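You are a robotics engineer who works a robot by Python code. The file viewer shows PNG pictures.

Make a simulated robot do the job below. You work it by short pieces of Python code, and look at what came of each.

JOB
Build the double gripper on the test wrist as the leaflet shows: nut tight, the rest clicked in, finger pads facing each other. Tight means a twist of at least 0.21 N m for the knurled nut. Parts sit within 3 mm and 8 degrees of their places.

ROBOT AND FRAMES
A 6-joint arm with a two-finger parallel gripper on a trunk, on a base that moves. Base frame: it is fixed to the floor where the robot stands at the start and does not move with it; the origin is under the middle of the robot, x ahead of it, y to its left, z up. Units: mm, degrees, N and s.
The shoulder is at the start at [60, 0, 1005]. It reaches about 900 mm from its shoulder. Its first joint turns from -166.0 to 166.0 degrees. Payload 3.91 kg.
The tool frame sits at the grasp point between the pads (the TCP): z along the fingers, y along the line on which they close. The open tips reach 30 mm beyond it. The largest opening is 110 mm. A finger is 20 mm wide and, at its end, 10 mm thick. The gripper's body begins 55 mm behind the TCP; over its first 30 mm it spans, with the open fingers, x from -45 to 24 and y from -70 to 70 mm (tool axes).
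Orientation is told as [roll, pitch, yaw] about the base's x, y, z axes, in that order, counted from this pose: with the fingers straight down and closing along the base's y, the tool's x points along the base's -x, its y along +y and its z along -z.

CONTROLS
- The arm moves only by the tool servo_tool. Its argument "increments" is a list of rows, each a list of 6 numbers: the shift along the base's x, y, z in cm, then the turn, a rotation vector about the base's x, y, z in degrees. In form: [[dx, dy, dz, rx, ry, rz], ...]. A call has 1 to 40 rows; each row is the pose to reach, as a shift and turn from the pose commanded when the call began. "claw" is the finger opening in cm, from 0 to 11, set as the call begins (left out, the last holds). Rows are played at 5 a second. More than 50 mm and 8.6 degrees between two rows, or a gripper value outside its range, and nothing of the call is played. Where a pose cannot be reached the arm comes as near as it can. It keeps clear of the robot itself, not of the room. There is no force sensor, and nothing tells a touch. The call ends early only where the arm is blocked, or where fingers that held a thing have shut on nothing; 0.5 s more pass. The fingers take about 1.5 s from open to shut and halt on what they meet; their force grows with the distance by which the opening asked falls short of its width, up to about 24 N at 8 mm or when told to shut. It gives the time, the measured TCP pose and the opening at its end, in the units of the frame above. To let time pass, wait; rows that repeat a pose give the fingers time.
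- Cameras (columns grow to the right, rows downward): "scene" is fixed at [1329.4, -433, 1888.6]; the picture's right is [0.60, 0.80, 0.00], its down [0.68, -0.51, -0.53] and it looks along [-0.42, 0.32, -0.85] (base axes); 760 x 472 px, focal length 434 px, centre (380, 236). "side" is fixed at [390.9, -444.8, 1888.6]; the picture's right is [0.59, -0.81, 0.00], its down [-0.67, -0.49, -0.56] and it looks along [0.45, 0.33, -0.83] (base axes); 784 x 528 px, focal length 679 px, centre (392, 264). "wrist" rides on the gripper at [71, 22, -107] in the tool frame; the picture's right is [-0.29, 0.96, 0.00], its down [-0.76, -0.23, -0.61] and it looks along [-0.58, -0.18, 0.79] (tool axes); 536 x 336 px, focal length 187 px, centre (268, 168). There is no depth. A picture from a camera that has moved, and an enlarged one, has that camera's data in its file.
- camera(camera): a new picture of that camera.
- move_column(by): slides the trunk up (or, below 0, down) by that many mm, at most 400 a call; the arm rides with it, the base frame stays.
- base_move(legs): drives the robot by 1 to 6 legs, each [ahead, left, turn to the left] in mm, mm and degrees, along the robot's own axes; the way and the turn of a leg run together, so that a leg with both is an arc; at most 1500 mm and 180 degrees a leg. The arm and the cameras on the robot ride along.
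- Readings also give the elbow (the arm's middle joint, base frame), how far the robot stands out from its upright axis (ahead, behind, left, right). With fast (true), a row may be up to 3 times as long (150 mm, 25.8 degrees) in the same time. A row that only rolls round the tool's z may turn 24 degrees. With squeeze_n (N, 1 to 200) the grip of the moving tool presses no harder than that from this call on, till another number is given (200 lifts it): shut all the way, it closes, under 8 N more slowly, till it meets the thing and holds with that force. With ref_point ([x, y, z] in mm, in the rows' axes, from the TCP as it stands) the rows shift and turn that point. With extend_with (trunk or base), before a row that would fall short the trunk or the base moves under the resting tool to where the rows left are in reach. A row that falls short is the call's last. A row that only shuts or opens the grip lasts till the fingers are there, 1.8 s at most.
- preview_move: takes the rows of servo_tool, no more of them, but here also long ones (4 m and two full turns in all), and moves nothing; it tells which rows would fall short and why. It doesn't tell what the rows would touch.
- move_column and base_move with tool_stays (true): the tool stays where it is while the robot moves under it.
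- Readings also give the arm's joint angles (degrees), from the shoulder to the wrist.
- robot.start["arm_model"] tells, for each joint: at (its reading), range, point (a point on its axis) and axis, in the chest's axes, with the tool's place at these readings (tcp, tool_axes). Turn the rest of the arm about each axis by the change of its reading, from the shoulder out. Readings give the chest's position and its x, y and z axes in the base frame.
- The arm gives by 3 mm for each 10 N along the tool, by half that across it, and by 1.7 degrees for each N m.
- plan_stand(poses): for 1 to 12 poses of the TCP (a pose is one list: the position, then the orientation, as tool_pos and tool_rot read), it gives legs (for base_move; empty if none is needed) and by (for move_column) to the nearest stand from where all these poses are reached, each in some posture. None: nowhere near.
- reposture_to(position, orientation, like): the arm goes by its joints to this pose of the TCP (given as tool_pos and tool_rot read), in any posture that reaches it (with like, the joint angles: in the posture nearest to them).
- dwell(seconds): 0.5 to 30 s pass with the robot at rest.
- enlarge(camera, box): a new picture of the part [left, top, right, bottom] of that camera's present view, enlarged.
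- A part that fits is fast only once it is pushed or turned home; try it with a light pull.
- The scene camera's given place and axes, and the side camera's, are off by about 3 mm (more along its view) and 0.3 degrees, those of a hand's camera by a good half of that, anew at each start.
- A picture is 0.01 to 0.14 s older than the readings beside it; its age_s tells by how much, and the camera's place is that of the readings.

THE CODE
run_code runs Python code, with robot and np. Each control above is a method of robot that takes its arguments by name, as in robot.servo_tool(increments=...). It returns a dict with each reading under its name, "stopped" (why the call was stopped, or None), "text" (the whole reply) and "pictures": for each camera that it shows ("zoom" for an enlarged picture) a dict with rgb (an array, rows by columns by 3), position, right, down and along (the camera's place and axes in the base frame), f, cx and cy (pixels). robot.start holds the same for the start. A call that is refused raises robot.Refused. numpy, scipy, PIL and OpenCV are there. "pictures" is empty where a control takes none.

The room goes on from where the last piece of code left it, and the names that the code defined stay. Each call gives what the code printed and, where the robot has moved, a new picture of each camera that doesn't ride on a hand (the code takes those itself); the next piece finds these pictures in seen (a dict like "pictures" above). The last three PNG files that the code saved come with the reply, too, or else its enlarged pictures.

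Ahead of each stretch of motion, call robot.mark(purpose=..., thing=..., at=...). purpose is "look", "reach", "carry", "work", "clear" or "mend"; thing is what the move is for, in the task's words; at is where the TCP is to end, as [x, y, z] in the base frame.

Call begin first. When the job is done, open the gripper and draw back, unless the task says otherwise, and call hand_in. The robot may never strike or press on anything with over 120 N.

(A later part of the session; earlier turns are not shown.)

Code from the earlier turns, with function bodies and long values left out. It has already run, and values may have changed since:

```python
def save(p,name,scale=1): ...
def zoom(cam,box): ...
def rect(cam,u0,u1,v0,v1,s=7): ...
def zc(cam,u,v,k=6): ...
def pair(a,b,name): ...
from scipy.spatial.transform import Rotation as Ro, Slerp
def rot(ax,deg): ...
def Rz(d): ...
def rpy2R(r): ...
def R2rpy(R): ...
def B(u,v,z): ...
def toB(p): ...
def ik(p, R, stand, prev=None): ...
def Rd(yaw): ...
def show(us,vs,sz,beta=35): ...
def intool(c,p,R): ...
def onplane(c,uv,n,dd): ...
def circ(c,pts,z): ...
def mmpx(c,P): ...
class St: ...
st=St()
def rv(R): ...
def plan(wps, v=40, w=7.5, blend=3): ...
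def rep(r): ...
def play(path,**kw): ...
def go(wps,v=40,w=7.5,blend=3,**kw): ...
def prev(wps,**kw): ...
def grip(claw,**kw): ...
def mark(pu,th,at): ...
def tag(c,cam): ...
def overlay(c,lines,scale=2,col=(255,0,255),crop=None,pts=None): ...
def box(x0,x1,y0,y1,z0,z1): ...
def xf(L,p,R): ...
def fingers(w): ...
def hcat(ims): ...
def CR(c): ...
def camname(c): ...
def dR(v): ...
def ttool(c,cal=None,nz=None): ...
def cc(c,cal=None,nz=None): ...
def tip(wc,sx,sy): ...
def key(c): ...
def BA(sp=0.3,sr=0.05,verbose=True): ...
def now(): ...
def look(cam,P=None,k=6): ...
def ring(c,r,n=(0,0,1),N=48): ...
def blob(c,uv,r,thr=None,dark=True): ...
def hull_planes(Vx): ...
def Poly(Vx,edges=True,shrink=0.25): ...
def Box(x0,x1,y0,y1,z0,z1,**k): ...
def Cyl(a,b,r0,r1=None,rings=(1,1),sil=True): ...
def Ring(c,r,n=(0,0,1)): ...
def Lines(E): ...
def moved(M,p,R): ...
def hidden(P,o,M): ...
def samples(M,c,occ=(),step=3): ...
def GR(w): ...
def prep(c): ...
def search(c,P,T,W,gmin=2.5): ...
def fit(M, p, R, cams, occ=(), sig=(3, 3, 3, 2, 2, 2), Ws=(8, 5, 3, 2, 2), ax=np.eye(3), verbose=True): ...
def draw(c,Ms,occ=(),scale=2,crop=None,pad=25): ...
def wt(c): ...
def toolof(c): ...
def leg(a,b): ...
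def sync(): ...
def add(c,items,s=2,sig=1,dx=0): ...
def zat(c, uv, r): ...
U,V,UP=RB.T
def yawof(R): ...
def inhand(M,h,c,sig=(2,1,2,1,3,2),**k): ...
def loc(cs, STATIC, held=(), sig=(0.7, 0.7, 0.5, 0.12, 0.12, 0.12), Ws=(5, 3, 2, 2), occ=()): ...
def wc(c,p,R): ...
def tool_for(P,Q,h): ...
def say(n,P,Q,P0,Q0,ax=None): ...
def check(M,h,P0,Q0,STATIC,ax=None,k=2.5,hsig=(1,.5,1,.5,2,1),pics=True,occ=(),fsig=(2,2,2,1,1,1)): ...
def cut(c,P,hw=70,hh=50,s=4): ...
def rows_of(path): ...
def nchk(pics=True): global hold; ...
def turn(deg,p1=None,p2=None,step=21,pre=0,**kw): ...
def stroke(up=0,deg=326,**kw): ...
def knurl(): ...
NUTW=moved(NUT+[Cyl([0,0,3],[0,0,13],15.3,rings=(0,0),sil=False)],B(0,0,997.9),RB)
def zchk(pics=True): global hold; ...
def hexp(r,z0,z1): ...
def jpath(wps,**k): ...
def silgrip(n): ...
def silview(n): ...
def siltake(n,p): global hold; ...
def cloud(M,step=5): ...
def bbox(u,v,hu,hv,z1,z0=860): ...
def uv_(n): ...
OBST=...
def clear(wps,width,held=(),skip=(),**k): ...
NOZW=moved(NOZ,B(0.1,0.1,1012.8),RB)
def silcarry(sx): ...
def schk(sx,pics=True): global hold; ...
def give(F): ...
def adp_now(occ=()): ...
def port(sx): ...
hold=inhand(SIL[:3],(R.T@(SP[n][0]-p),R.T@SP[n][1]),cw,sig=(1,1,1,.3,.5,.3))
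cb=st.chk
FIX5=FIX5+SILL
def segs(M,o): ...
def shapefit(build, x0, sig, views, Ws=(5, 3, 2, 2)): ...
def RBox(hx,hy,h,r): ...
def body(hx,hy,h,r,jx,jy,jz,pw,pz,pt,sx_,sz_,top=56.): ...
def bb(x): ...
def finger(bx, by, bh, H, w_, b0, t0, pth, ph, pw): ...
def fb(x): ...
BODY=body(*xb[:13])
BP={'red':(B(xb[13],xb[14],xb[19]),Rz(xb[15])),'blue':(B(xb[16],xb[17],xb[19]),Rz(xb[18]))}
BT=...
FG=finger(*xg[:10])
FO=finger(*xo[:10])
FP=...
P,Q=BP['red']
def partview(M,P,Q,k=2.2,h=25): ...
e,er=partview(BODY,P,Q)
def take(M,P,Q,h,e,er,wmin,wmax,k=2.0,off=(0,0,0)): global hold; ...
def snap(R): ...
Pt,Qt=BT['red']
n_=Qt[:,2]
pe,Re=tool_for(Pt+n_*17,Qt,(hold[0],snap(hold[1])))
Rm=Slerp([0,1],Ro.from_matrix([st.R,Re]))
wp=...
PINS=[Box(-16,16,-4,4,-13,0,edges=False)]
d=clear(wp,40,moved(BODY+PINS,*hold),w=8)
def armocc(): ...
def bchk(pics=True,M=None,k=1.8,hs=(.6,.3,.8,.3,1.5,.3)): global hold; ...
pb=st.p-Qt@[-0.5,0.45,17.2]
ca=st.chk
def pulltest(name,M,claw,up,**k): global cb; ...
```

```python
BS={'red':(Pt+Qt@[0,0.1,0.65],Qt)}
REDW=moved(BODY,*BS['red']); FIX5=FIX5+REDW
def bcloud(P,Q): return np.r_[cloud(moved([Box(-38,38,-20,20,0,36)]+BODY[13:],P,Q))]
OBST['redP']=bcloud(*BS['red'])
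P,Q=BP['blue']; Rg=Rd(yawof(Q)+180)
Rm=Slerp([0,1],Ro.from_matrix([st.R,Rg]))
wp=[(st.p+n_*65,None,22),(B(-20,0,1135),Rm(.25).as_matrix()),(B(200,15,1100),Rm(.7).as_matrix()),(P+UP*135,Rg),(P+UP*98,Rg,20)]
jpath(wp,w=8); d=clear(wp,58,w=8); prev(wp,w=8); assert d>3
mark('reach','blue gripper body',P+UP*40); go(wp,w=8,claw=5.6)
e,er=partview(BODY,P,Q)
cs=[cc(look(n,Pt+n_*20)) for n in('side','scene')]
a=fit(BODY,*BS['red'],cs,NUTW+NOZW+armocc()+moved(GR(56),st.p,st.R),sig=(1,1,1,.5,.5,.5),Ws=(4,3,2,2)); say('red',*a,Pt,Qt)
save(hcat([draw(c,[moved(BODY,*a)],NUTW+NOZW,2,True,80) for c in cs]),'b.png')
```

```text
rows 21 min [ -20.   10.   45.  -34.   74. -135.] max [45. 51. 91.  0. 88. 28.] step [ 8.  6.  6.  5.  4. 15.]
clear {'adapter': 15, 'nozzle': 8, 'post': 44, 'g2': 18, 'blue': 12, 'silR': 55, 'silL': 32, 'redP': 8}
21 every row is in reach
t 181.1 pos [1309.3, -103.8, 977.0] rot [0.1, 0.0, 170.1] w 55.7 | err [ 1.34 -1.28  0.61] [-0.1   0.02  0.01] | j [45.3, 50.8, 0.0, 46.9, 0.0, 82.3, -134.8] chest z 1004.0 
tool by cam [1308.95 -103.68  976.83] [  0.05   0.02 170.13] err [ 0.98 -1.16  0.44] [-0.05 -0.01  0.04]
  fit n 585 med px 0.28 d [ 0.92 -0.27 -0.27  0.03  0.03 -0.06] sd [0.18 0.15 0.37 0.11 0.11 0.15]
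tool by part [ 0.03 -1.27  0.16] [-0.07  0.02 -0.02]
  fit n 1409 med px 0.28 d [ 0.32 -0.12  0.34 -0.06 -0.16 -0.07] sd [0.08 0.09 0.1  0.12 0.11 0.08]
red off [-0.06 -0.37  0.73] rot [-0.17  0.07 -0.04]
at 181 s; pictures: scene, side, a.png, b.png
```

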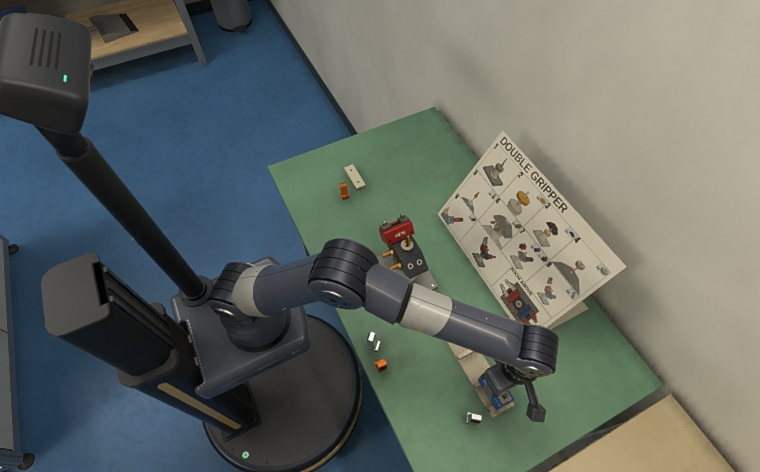

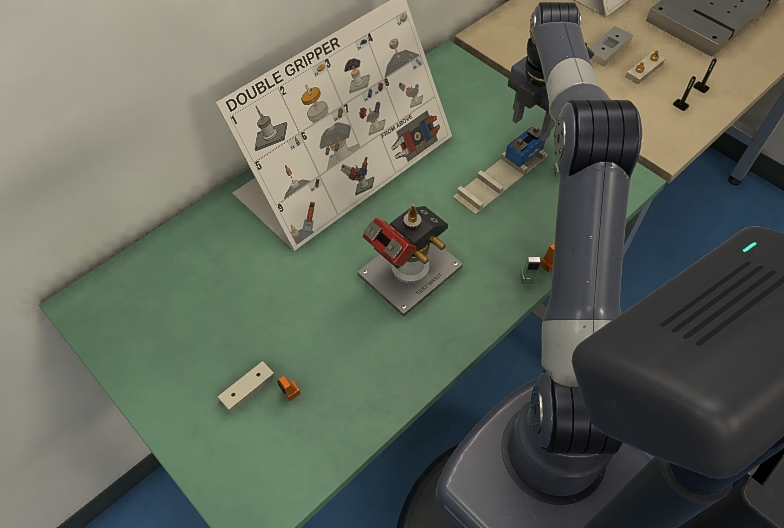

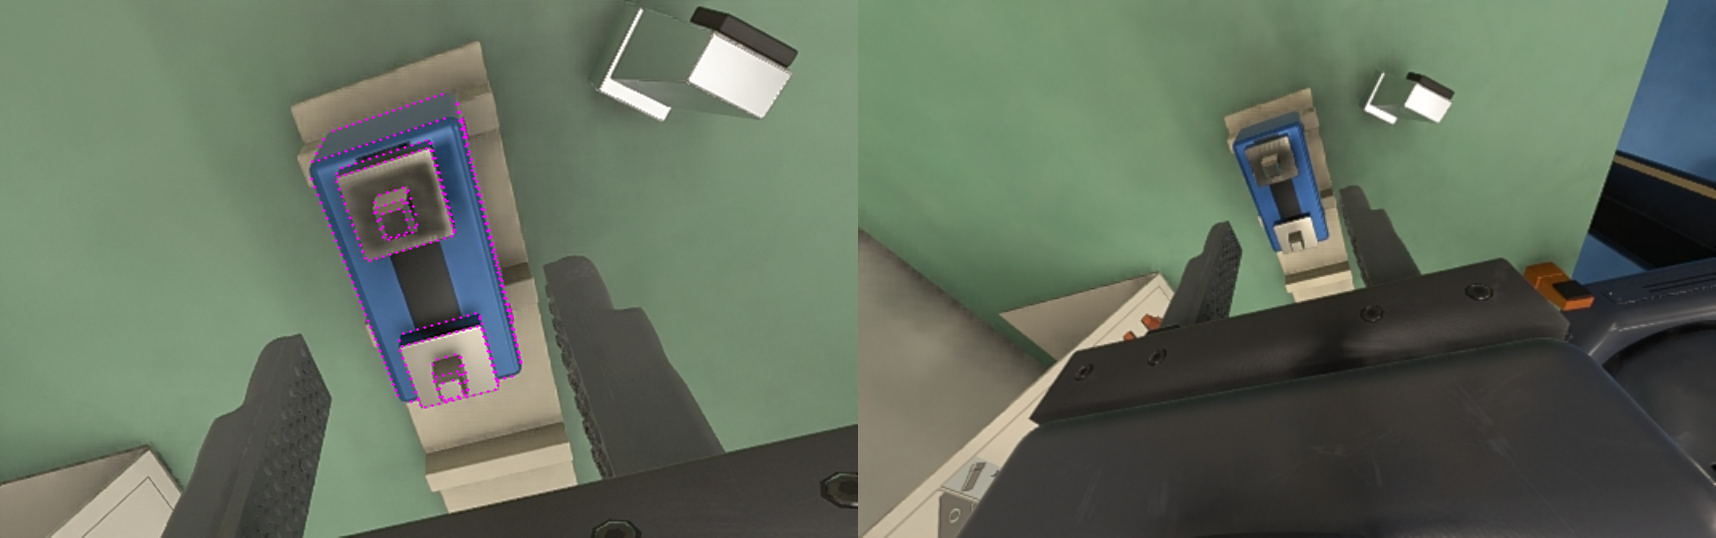

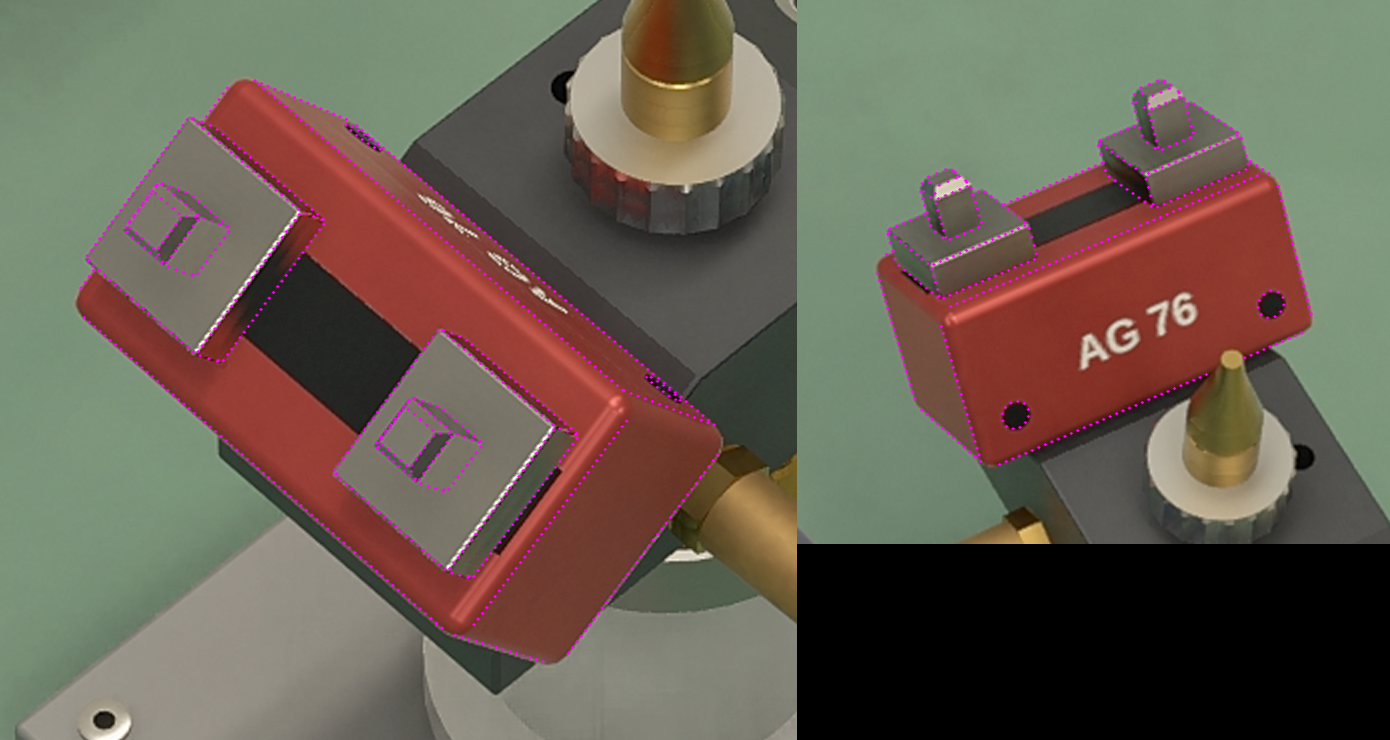

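```python
BS['red']=(Pt+Qt@[-0.05,-0.3,0.7],Qt); FIX5=FIX5[:-len(REDW)]; REDW=moved(BODY,*BS['red']); FIX5=FIX5+REDW
take(BODY,P,Q,40,e,er,36,42)
del OBST['blue']
Pt,Qt=BT['blue']; n_=Qt[:,2]
pe,Re=tool_for(Pt+n_*17,Qt,(hold[0],snap(hold[1])))
Rm=Slerp([0,1],Ro.from_matrix([st.R,Re]))
wp=[(st.p+UP*45,None,16),(B(310,35,1040),Rm(.25).as_matrix()),(pe+n_*45,Re),(pe,Re,14)]
jpath(wp,w=8); d=clear(wp,40,moved(BODY+PINS,*hold),w=8); prev(wp,w=8); assert d>3
mark('carry','blue gripper body',pe-n_*17); go(wp,w=8)
bchk()
```

```text
t 182.8 pos [1307.0, -101.7, 918.2] rot [0.1, -0.1, 170.1] w 55.7 | err [-0.93 -0.45  0.31] [-0.13  0.13 -0.01] | j [45.2, 54.0, 0.0, 51.5, 0.0, 74.6, -134.7] chest z 1004.0 
t 183.3 pos [1307.1, -102.0, 918.5] rot [0.2, -0.1, 170.1] w 40.0 | err [-0.83 -0.75  0.61] [-0.23  0.15 -0.01] | j [45.2, 54.0, 0.0, 51.4, 0.0, 74.7, -134.7] chest z 1004.0 
tool by cam [1307.45 -101.67  918.67] [  0.16  -0.08 170.07] err [-0.48 -0.42  0.78] [-0.2   0.12 -0.03]
  fit n 514 med px 0.41 d [ 0.23 -0.56 -0.66  0.03  0.06  0.1 ] sd [0.17 0.17 0.29 0.22 0.19 0.2 ]
[ 0.94  0.07 39.62] [[1.0, 0.001, -0.002], [0.001, -1.0, 0.003], [-0.002, -0.003, -1.0]]
rows 21 min [  34.   30.   41.    0.   75. -135.] max [ 45.  54.  79.  29. 105. -37.] step [1. 3. 4. 3. 6. 8.]
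clear {'adapter': 3, 'nozzle': 18, 'post': 33, 'g2': 23, 'silR': 20, 'silL': 43, 'redP': 48}
21 every row is in reach
t 188.1 pos [1024.3, -86.1, 1031.6] rot [34.9, 0.1, 80.1] w 40.0 | err [-0.21  1.    0.65] [-0.08 -0.01 -0.02] | j [33.7, 29.5, 0.0, 79.2, 28.7, 91.9, -37.5] chest z 1004.0 
  fit n 451 med px 0.36 d [ 0.03  0.16 -0.39 -0.06 -0.09  0.02] sd [0.2  0.15 0.34 0.19 0.24 0.19]
in hand [ 0.96  0.22 39.22] [  -0.1    0.2 -100. ]
readings off [-0.77 -0.5  17.93] rot [ 0.21 -0.13 -0.16]
commanded off [ 0.03 -0.16 17.39] rot [ 0.14 -0.04 -0.1 ]
  fit n 851 med px 0.32 d [-1.04 -0.26 -0.77  0.04  0.05  0.08] sd [0.19 0.18 0.25 0.09 0.09 0.07]
hand cam off [ 0.23 -0.79 17.16] rot [ 0.18 -0.08 -0.09]
  fit n 565 med px 0.30 d [-0.39 -0.13 -0.11 -0.13  0.16  0.01] sd [0.58 0.35 0.81 0.17 0.26 0.16]
fixed cams off [ 0.42 -1.03 16.86] rot [ 0.04 -0.22 -0.17]
at 188 s; pictures: scene, side, a.png, chk.png
```

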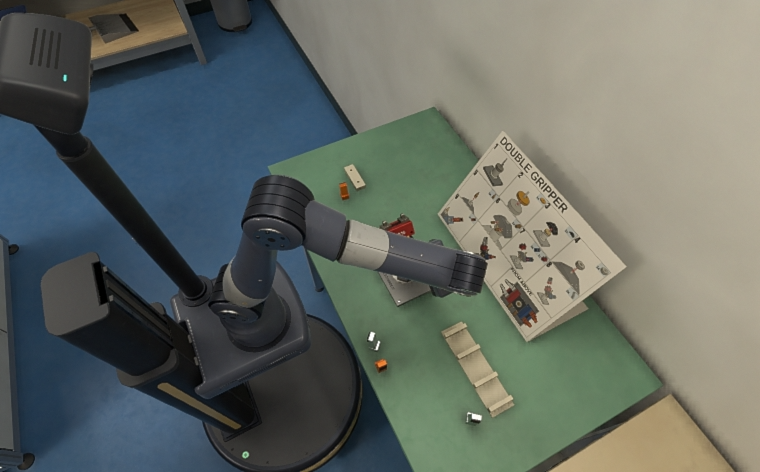

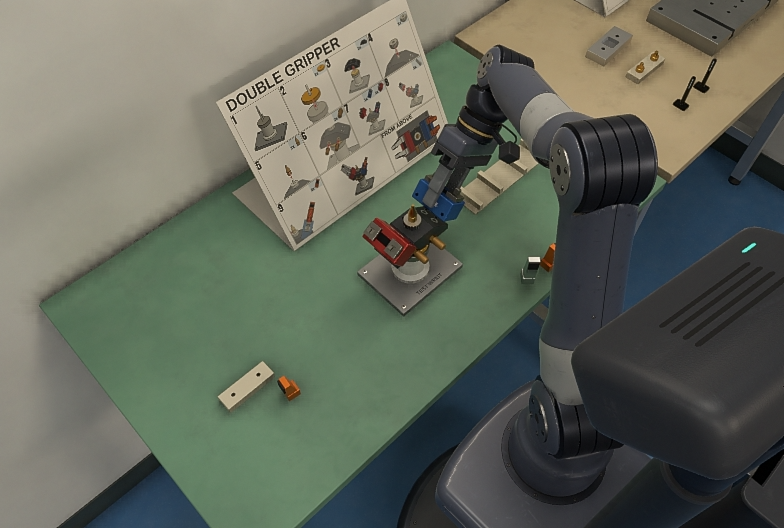

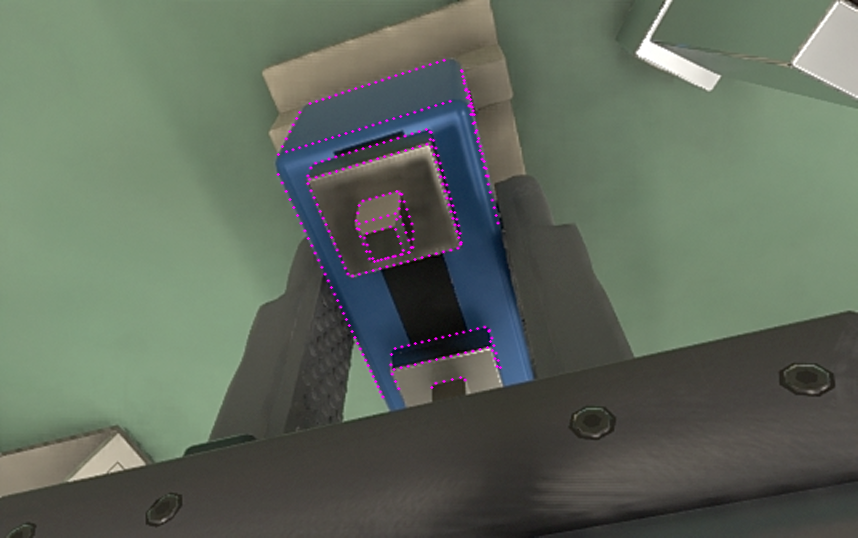

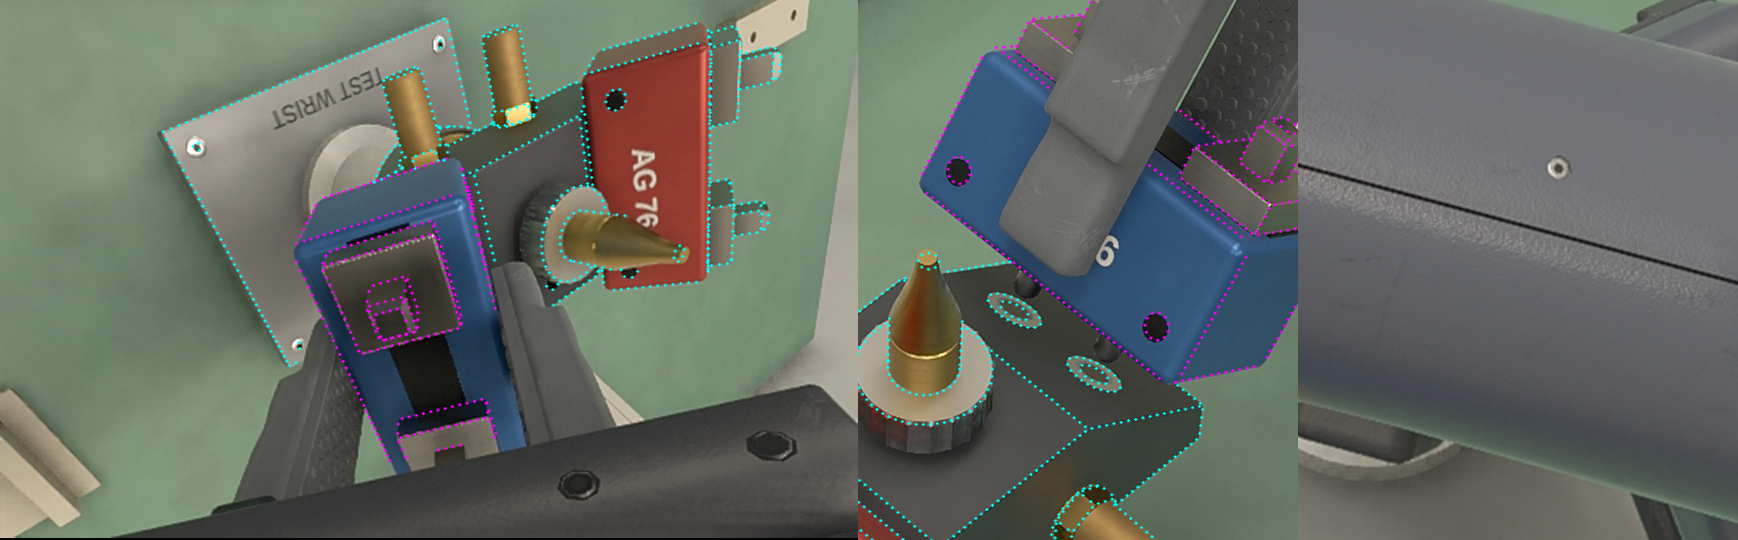

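```python
pb=st.p-Qt@[0.15,-0.75,17.0]
mark('work','blue gripper body',pb)
go([(pb+n_*14.5,None,2.7),(pb,None,3.5),(pb-n_*7,None,3)],blend=1)
bchk(); ca=st.chk
if (ca['A'][0]-Pt)@n_<1.3: pulltest('blue gripper body',BODY,5.2,2.8)
```

```text
t 190.0 pos [1014.3, -84.7, 1018.3] rot [35.0, -0.1, 80.1] w 40.0 | err [2.7  0.01 7.46] [ 0.13  0.05 -0.02] | j [32.6, 29.8, 0.0, 81.5, 29.1, 89.2, -37.9] chest z 1004.6 
  fit n 450 med px 0.32 d [ 0.08  0.09 -0.21 -0.1   0.03 -0.01] sd [0.21 0.15 0.34 0.19 0.24 0.19]
in hand [ 1.04  0.31 39.01] [  -0.1    0.1 -100. ]
readings off [-0.57 -1.36  1.27] rot [-0.01  0.01  0.  ]
commanded off [-0.05  0.5  -6.4 ] rot [ 0.04 -0.08 -0.08]
  fit n 841 med px 0.28 d [-0.64  0.88 -0.33  0.04  0.02 -0.  ] sd [0.16 0.16 0.22 0.08 0.08 0.06]
hand cam off [ 0.05 -0.51  0.93] rot [-0.05  0.03 -0.  ]
  fit n 551 med px 0.27 d [-0.2  -0.13 -0.01 -0.14  0.26 -0.02] sd [0.58 0.35 0.83 0.18 0.25 0.17]
fixed cams off [ 0.21 -0.65  0.82] rot [-0.29 -0.11 -0.12]
t 191.0 pos [1014.3, -84.7, 1018.3] rot [35.0, -0.1, 80.1] w 40.0 | err [-2.83  0.97 -0.57] [ 0.13  0.05 -0.02] | j [32.9, 29.7, 0.0, 81.4, 29.1, 89.4, -38.0] chest z 1004.6 
  fit n 449 med px 0.30 d [ 0.05  0.06 -0.11 -0.06  0.03 -0.01] sd [0.21 0.15 0.34 0.19 0.24 0.19]
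in hand [ 1.09  0.38 38.9 ] [  -0.2   -0.  -100. ]
readings off [-0.49 -1.43  1.4 ] rot [-0.07 -0.03  0.01]
commanded off [0.01 0.44 3.52] rot [-0.02 -0.1  -0.07]
  fit n 842 med px 0.28 d [-0.61  0.89 -0.36  0.04  0.03 -0.  ] sd [0.16 0.15 0.22 0.08 0.08 0.06]
hand cam off [ 0.09 -0.56  1.04] rot [-0.1   0.    0.01]
  fit n 547 med px 0.28 d [-0.26 -0.12 -0.11 -0.17  0.24 -0.04] sd [0.58 0.35 0.83 0.18 0.25 0.16]
fixed cams off [ 0.25 -0.69  0.82] rot [-0.31 -0.15 -0.14]
PULL moved [ 0.04 -0.05  0.11] [ 0.04 -0.04 -0.  ]
t 192.2 pos [1017.0, -85.6, 1019.6] rot [35.0, -0.1, 80.1] w 51.8 | err [-0.13  0.07  0.73] [ 0.13  0.05 -0.02] | j [33.0, 29.7, 0.0, 81.2, 29.0, 89.6, -38.0] chest z 1004.9 
  fit n 781 med px 0.31 d [-0.52  0.22 -0.6   0.04  0.03 -0.  ] sd [0.18 0.16 0.23 0.09 0.09 0.07]
hand sprang by [0.46 0.68 2.35]
at 192 s; pictures: scene, side, chk.png, b.png
```

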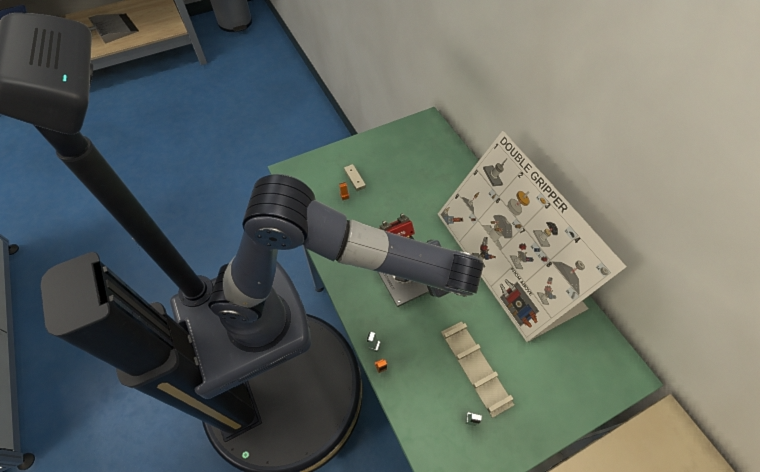

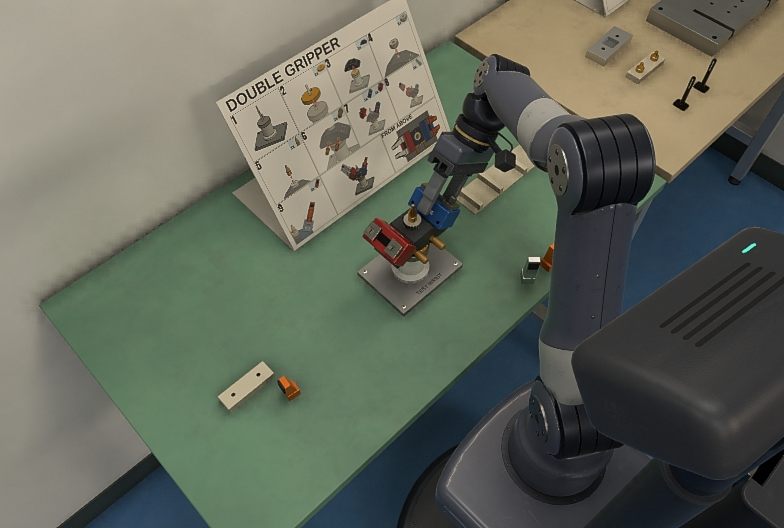

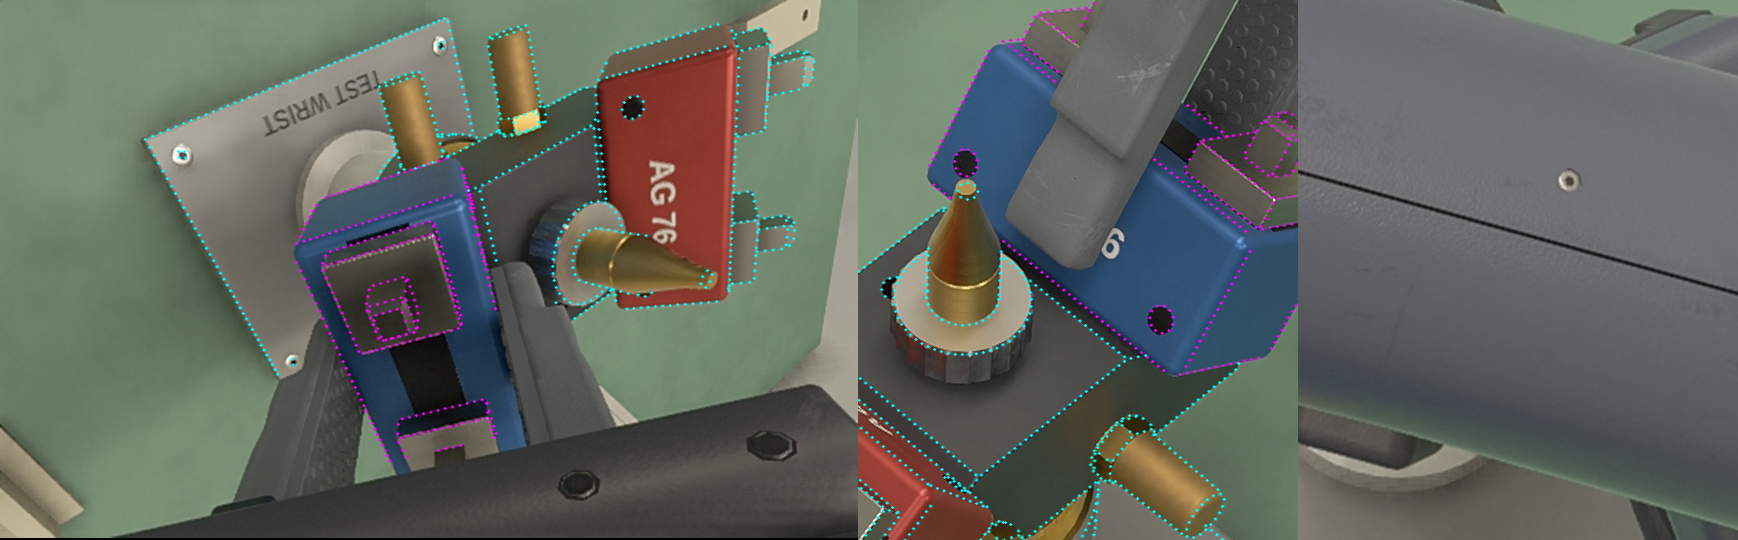

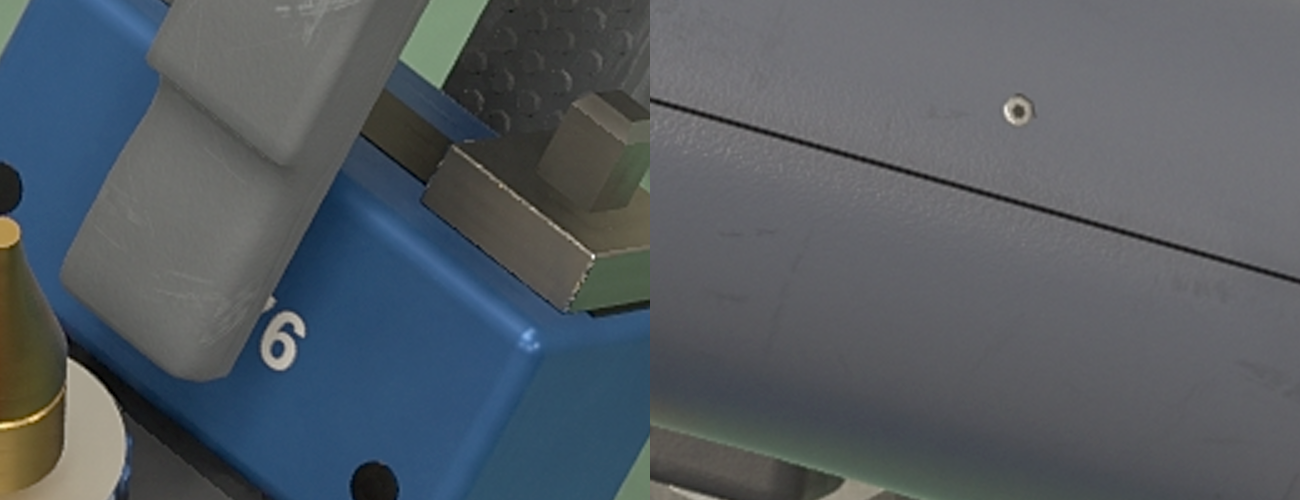

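```python
BS['blue']=(Pt+Qt@[0.1,-0.5,0.8],Qt); BLUEW=moved(BODY,*BS['blue']); OBST['blueP']=bcloud(*BS['blue'])
for f in FP: OBST[f]=cloud(moved(FG if f[0]=='g' else FO,*FP[f]),3)
P,Q=FP['g1']; Rg=Rd(yawof(Q)+180)
Rm=Slerp([0,1],Ro.from_matrix([st.R,Rg]))
wp=[(st.p+n_*65,None,22),(P+UP*170,Rg),(P+UP*112,Rg,22)]
jpath(wp,w=8); d=clear(wp,52,w=8); prev(wp,w=8); assert d>3
path=plan(wp,w=8); mark('reach','first grey finger',P+UP*51); play(path)
e,er=partview(FG,P,Q,2.2,40)
cs=[cc(look(n,Pt+n_*20)) for n in('side','scene')]
a=fit(BODY,*BS['blue'],cs,NUTW+NOZW+armocc()+moved(GR(56),st.p,st.R),sig=(1,1,1,.5,.5,.5),Ws=(4,3,2,2)); say('blue',*a,Pt,Qt)
save(hcat([draw(c,[moved(BODY,*a)],NUTW+NOZW,2,True,80) for c in cs]),'b.png')
```

```text
rows 16 min [ 33.   6.  75.  -0.  60. -38.] max [ 42.  30. 110.  29.  96.   2.] step [1. 4. 5. 4. 4. 6.]
clear {'adapter': 16, 'nozzle': 9, 'post': 45, 'g1': 16, 'o2': 32, 'silR': 32, 'silL': 55, 'redP': 39, 'blueP': 4}
16 every row is in reach
t 195.7 pos [1061.5, -254.1, 973.0] rot [0.2, 0.3, 37.0] w 51.8 | err [-0.95 -0.11  0.7 ] [-0.02  0.36  0.16] | j [42.0, 9.1, 0.0, 110.2, 0.3, 61.0, 1.5] chest z 1004.7 
tool by cam [1062.22 -254.13  972.93] [ 0.15  0.33 37.04] err [-0.22 -0.14  0.63] [-0.08  0.35  0.19]
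  fit n 220 med px 0.40 d [-0.75 -0.02 -0.08 -0.   -0.    0.05] sd [0.3  0.21 0.63 0.11 0.11 0.37]
tool by part [-0.83 -0.58  0.55] [-0.09  0.35  0.24]
  fit n 1340 med px 0.34 d [ 0.16  0.12 -0.49 -0.1   0.19  0.02] sd [0.1  0.08 0.09 0.12 0.17 0.09]
blue off [-0.05 -0.1   0.47] rot [-0.17 -0.12 -0.06]
at 196 s; pictures: scene, side, a.png, b.png
```

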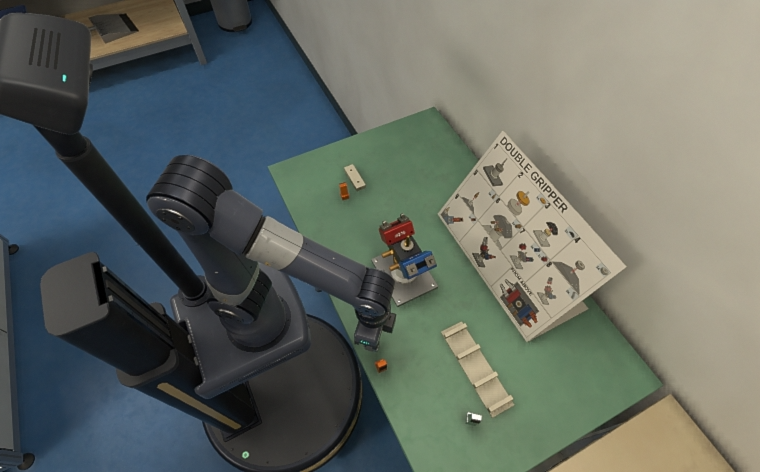

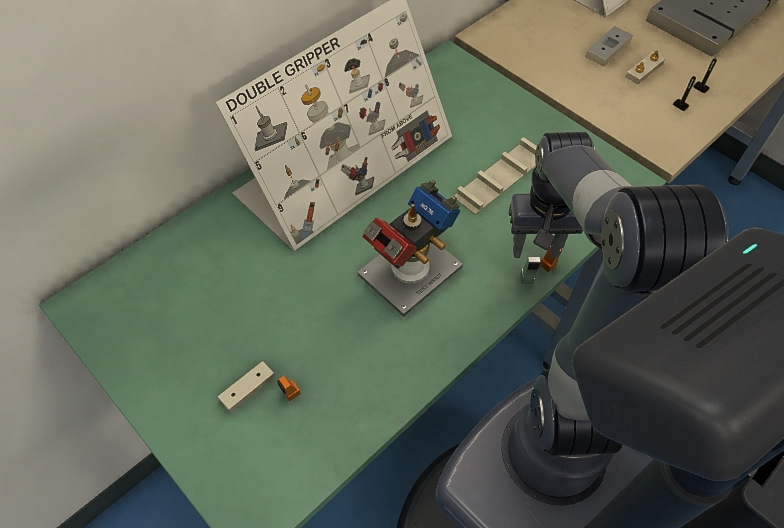

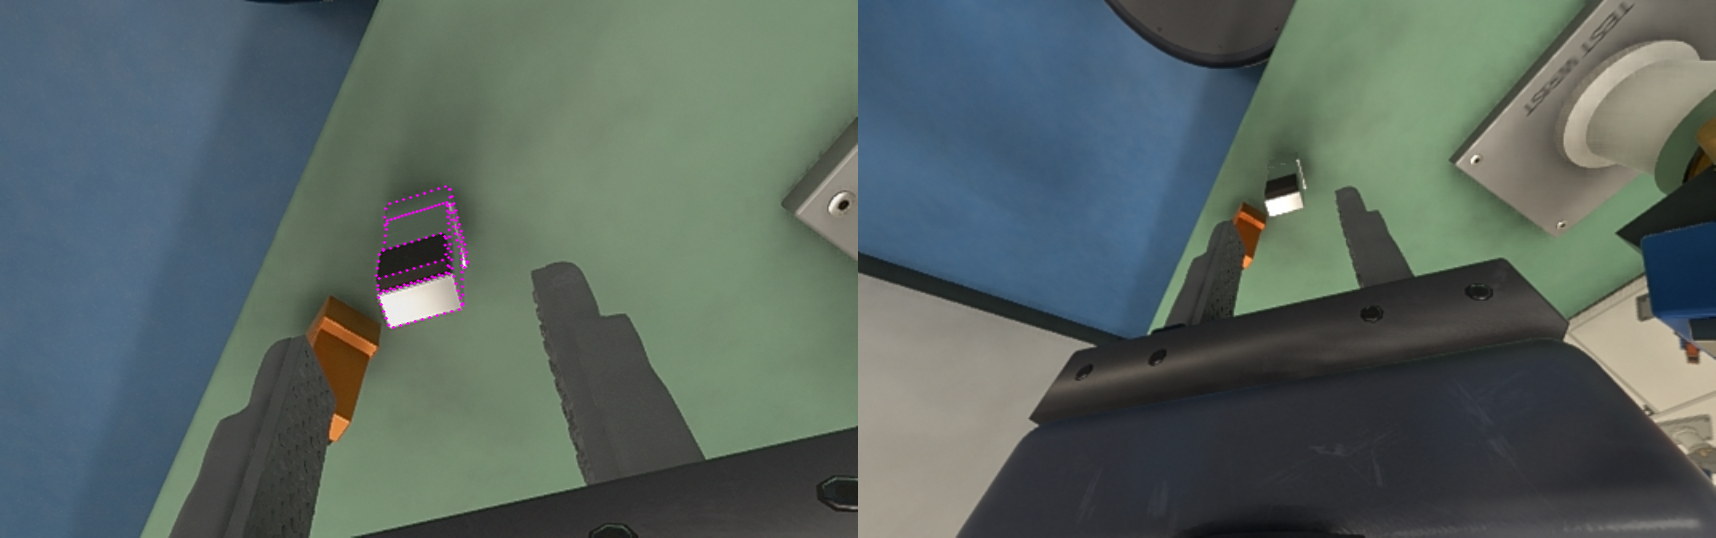

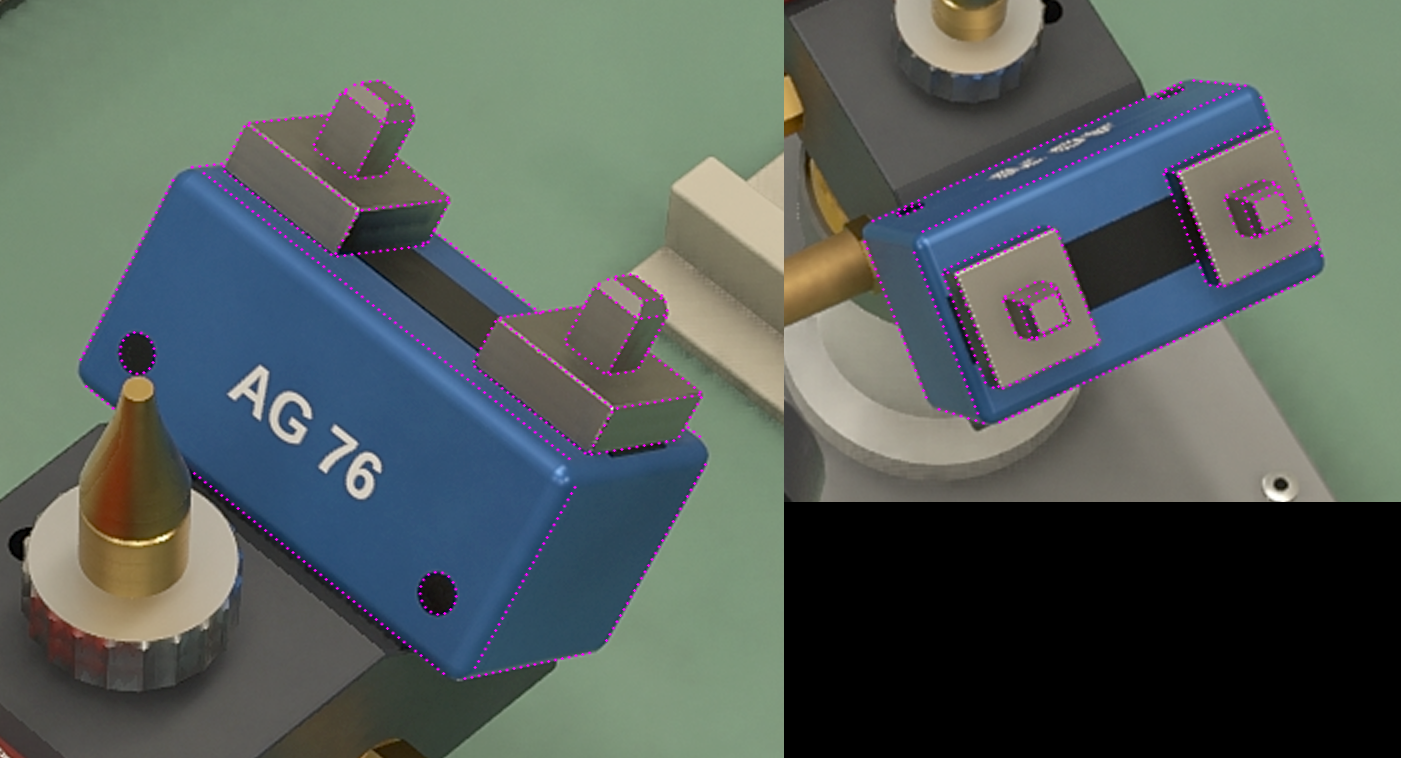

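```python
BS['blue']=(Pt+Qt@[-0.05,-0.05,0.55],Qt); BLUEW=moved(BODY,*BS['blue']); FIX5=FIX5+BLUEW
def take(M,P,Q,h,e,er,wmin,wmax,k=2.0,off=(0,0,0),claw=3.4):
    global hold
    wp=[(P+Q@np.array(off,float)+UP*(h-0.5)-e*[1,1,0],dR(-er*0.7)@st.R,16)]
    clear(wp,claw*10); go(wp,blend=2,claw=claw); grip(0)
    w,p,R=now(); cw=look('wrist',P+UP*25,k)
    hold=inhand(M,(R.T@(P-p)*[1,0,1]-[0,0,.6],R.T@Q),cw,sig=(1,.5,.5,.4,.5,.5),Ws=(6,4,3,2,2)); print(hold[0],hold[1].round(3).tolist())
    assert wmin<cw['w']<wmax
    save(draw(wt(cw),[moved(M,*hold)],GR(cw['w']),1.6),'a.png')
def seat(b,rear):
    P,Q=BS[b]; s=(1 if rear else -1)*np.sign(Q[:,0]@V)
    return P+Q@[s*24,0,43.9],Q@Rz(180 if s>0 else 0)
take(FG,P,Q,51,e,er,16,22,3,off=(1,0,0))
del OBST['g1']
Pt,Qt=seat('red',True); n_=Qt[:,2]
pe,Re=tool_for(Pt+n_*16,Qt,(hold[0],snap(hold[1]))); print(R2rpy(Re))
Rm=Slerp([0,1],Ro.from_matrix([st.R,Re]))
wp=[(st.p+UP*70,None,22),(B(60,-125,1085),Rm(.3).as_matrix()),(B(-60,-50,1150),Rm(.8).as_matrix()),(pe+n_*40,Re),(pe,Re,13)]
jpath(wp,w=8); d=clear(wp,20,moved(FG,*hold),w=8); prev(wp,w=8); assert d>3
mark('carry','first grey finger',pe-n_*16); go(wp,w=8)
HS=(.6,.3,.6,.3,.8,.3)
bchk(M=FG,k=2.2,hs=HS)
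```

```text
clear {'g1': 6, 'o2': 9, 'blueP': 66}
t 197.2 pos [1061.9, -256.1, 910.3] rot [-0.3, -0.2, 36.6] w 33.6 | err [-0.58 -2.09 -0.5 ] [-0.18 -0.09 -0.07] | j [41.9, 16.4, 0.0, 115.4, -0.2, 48.2, 2.4] chest z 1004.7 
t 198.0 pos [1061.9, -256.0, 910.3] rot [-0.2, -0.1, 36.6] w 19.6 | err [-0.58 -1.99 -0.5 ] [-0.16  0.05 -0.07] | j [41.9, 16.4, 0.0, 115.4, -0.2, 48.1, 2.4] chest z 1004.7 
tool by cam [1062.02 -255.3   910.17] [-0.2  -0.05 36.58] err [-0.46 -1.29 -0.63] [-0.2   0.09 -0.1 ]
  fit n 343 med px 0.32 d [ 0.25  0.4   0.13  0.02 -0.32  0.14] sd [0.17 0.18 0.37 0.17 0.15 0.35]
[-0.84  0.4  49.4 ] [[1.0, -0.002, 0.005], [-0.002, -1.0, -0.003], [0.005, 0.003, -1.0]]
[-35.07   0.02  80.12]
rows 20 min [-23.  -1.  76. -32.  49.   2.] max [ 42.  24. 115.  -0.  97.  25.] step [9. 5. 4. 4. 5. 4.]
clear {'adapter': 53, 'nozzle': 43, 'o2': 13, 'silR': 57, 'silL': 69, 'redP': 5, 'blueP': 45}
20 every row is in reach
t 203.0 pos [852.2, -34.7, 1074.3] rot [-35.0, 0.0, 79.9] w 19.6 | err [-1.54  0.13 -0.58] [ 0.03  0.07 -0.22] | j [-20.7, 23.8, 0.0, 79.5, -32.2, 90.9, 25.1] chest z 1004.2 
  fit n 259 med px 0.30 d [ 0.11 -0.02  0.01  0.03  0.04  0.01] sd [0.22 0.18 0.45 0.18 0.2  0.28]
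in hand [-0.73  0.38 49.41] [   0.4   -0.3 -100. ]
readings off [ 0.14 -1.45 16.3 ] rot [-0.21  0.05 -0.04]
commanded off [ 0.11  0.02 15.99] rot [-0.15  0.23  0.11]
  fit n 1135 med px 0.35 d [-0.27  0.3  -0.45  0.01 -0.07 -0.06] sd [0.13 0.13 0.25 0.06 0.07 0.07]
hand cam off [ 0.48 -1.16 15.85] rot [-0.23 -0.03 -0.1 ]
  fit n 164 med px 0.36 d [ 0.96  0.26 -0.04 -0.27  0.04  0.04] sd [0.68 0.57 1.2  0.35 0.44 0.37]
fixed cams off [ 0.06 -0.45 15.3 ] rot [-0.21 -0.23  0.09]
at 203 s; pictures: scene, side, a.png, chk.png
```

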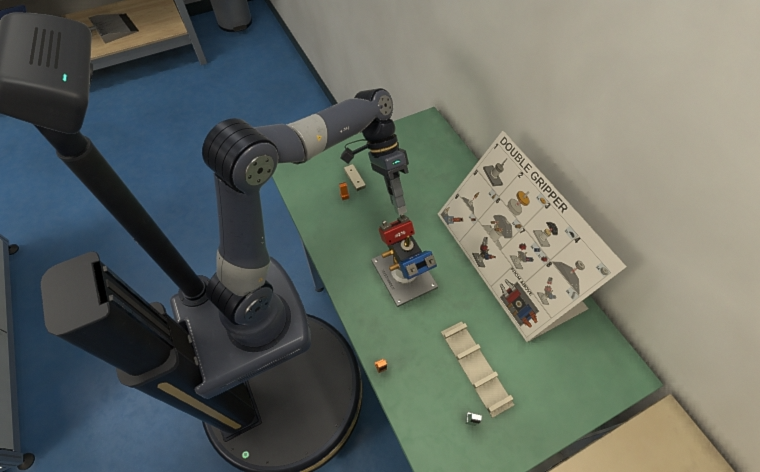

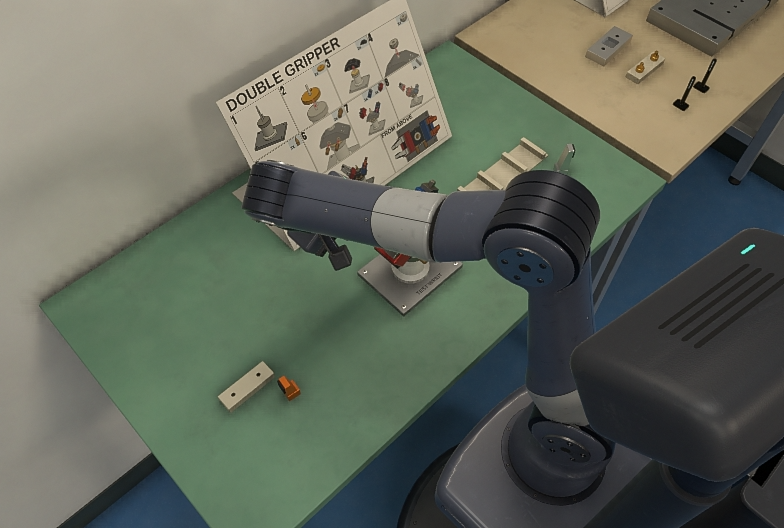

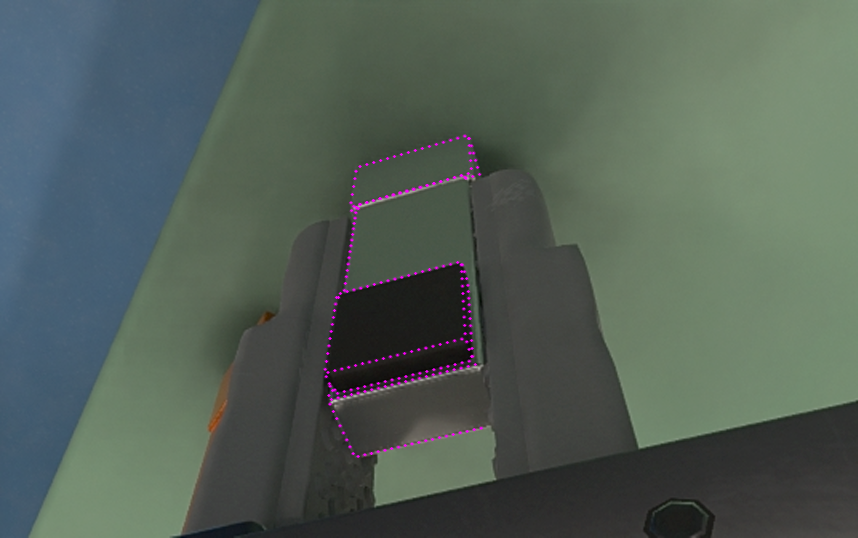

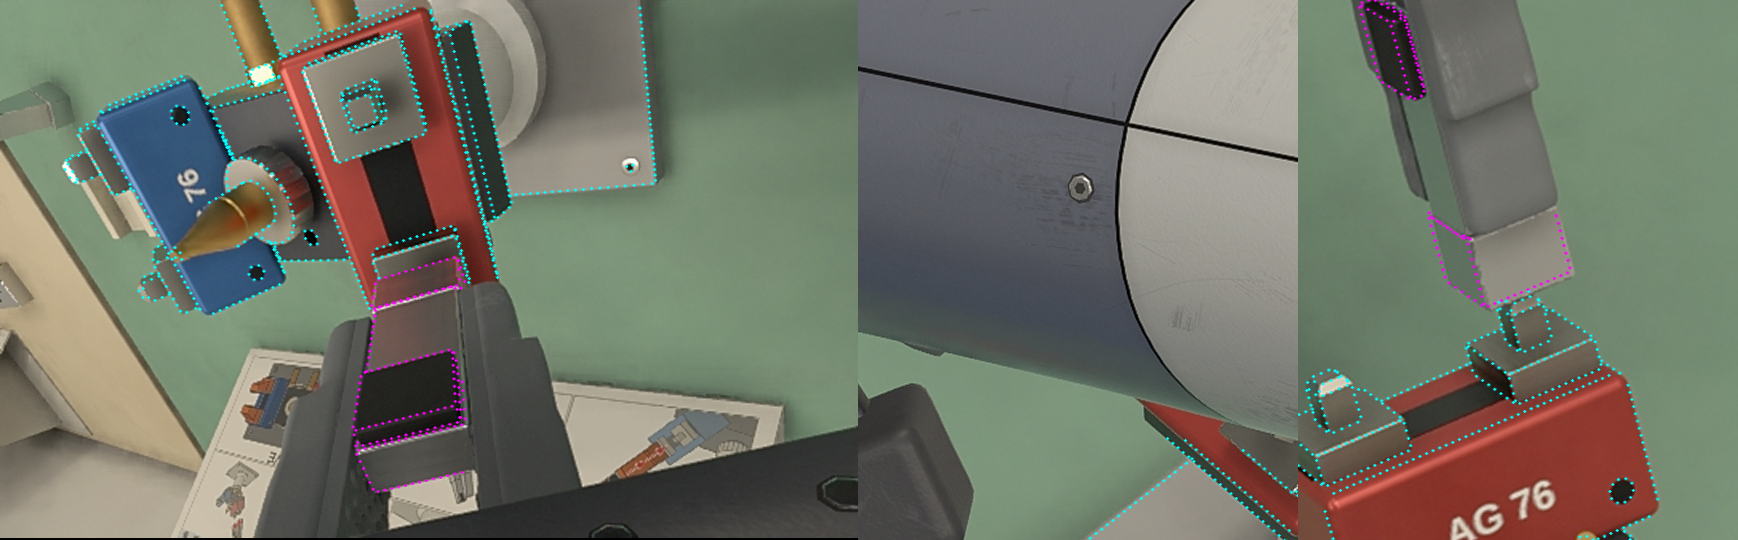

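```python
def pressfinger(name,M,off,claw=3.4):
    global pb,ca
    pb=st.p-Qt@np.array(off,float)
    mark('work',name,pb)
    go([(pb+n_*13.5,None,2.5),(pb,None,3.5),(pb-n_*6.5,None,3)],blend=1)
    bchk(M=M,k=2.2,hs=HS); ca=st.chk
    if (ca['A'][0]-Pt)@n_<1.3: pulltest(name,M,claw,2.4,k=2.2,hs=HS)
pressfinger('first grey finger',FG,[0.3,-0.95,15.7])
```

```text
t 204.6 pos [860.8, -36.8, 1062.9] rot [-35.0, -0.1, 79.9] w 19.6 | err [-6.33  0.06  5.64] [ 0.13  0.05 -0.22] | j [-19.4, 23.9, 0.0, 81.6, -32.5, 88.3, 25.2] chest z 1004.6 
  fit n 254 med px 0.47 d [ 0.21 -0.03 -0.04 -0.04  0.54 -0.  ] sd [0.24 0.18 0.46 0.18 0.23 0.28]
in hand [-0.52  0.35 49.37] [  -0.5   -0.3 -100. ]
readings off [ 0.48 -0.46  2.  ] rot [-0.26 -0.34 -0.1 ]
commanded off [ 0.02  1.   -6.17] rot [-0.19 -0.31  0.11]
  fit n 1222 med px 0.30 d [-0.26  0.29 -0.43  0.02 -0.06 -0.05] sd [0.11 0.11 0.23 0.05 0.07 0.06]
hand cam off [ 0.79 -0.18  1.57] rot [-0.28 -0.39 -0.15]
  fit n 167 med px 0.36 d [ 1.17  0.36 -0.15  0.02 -0.14  0.27] sd [0.65 0.57 1.21 0.34 0.44 0.37]
fixed cams off [0.23 0.62 0.82] rot [-0.15 -0.21  0.04]
at 205 s; pictures: scene, side, chk.png
```

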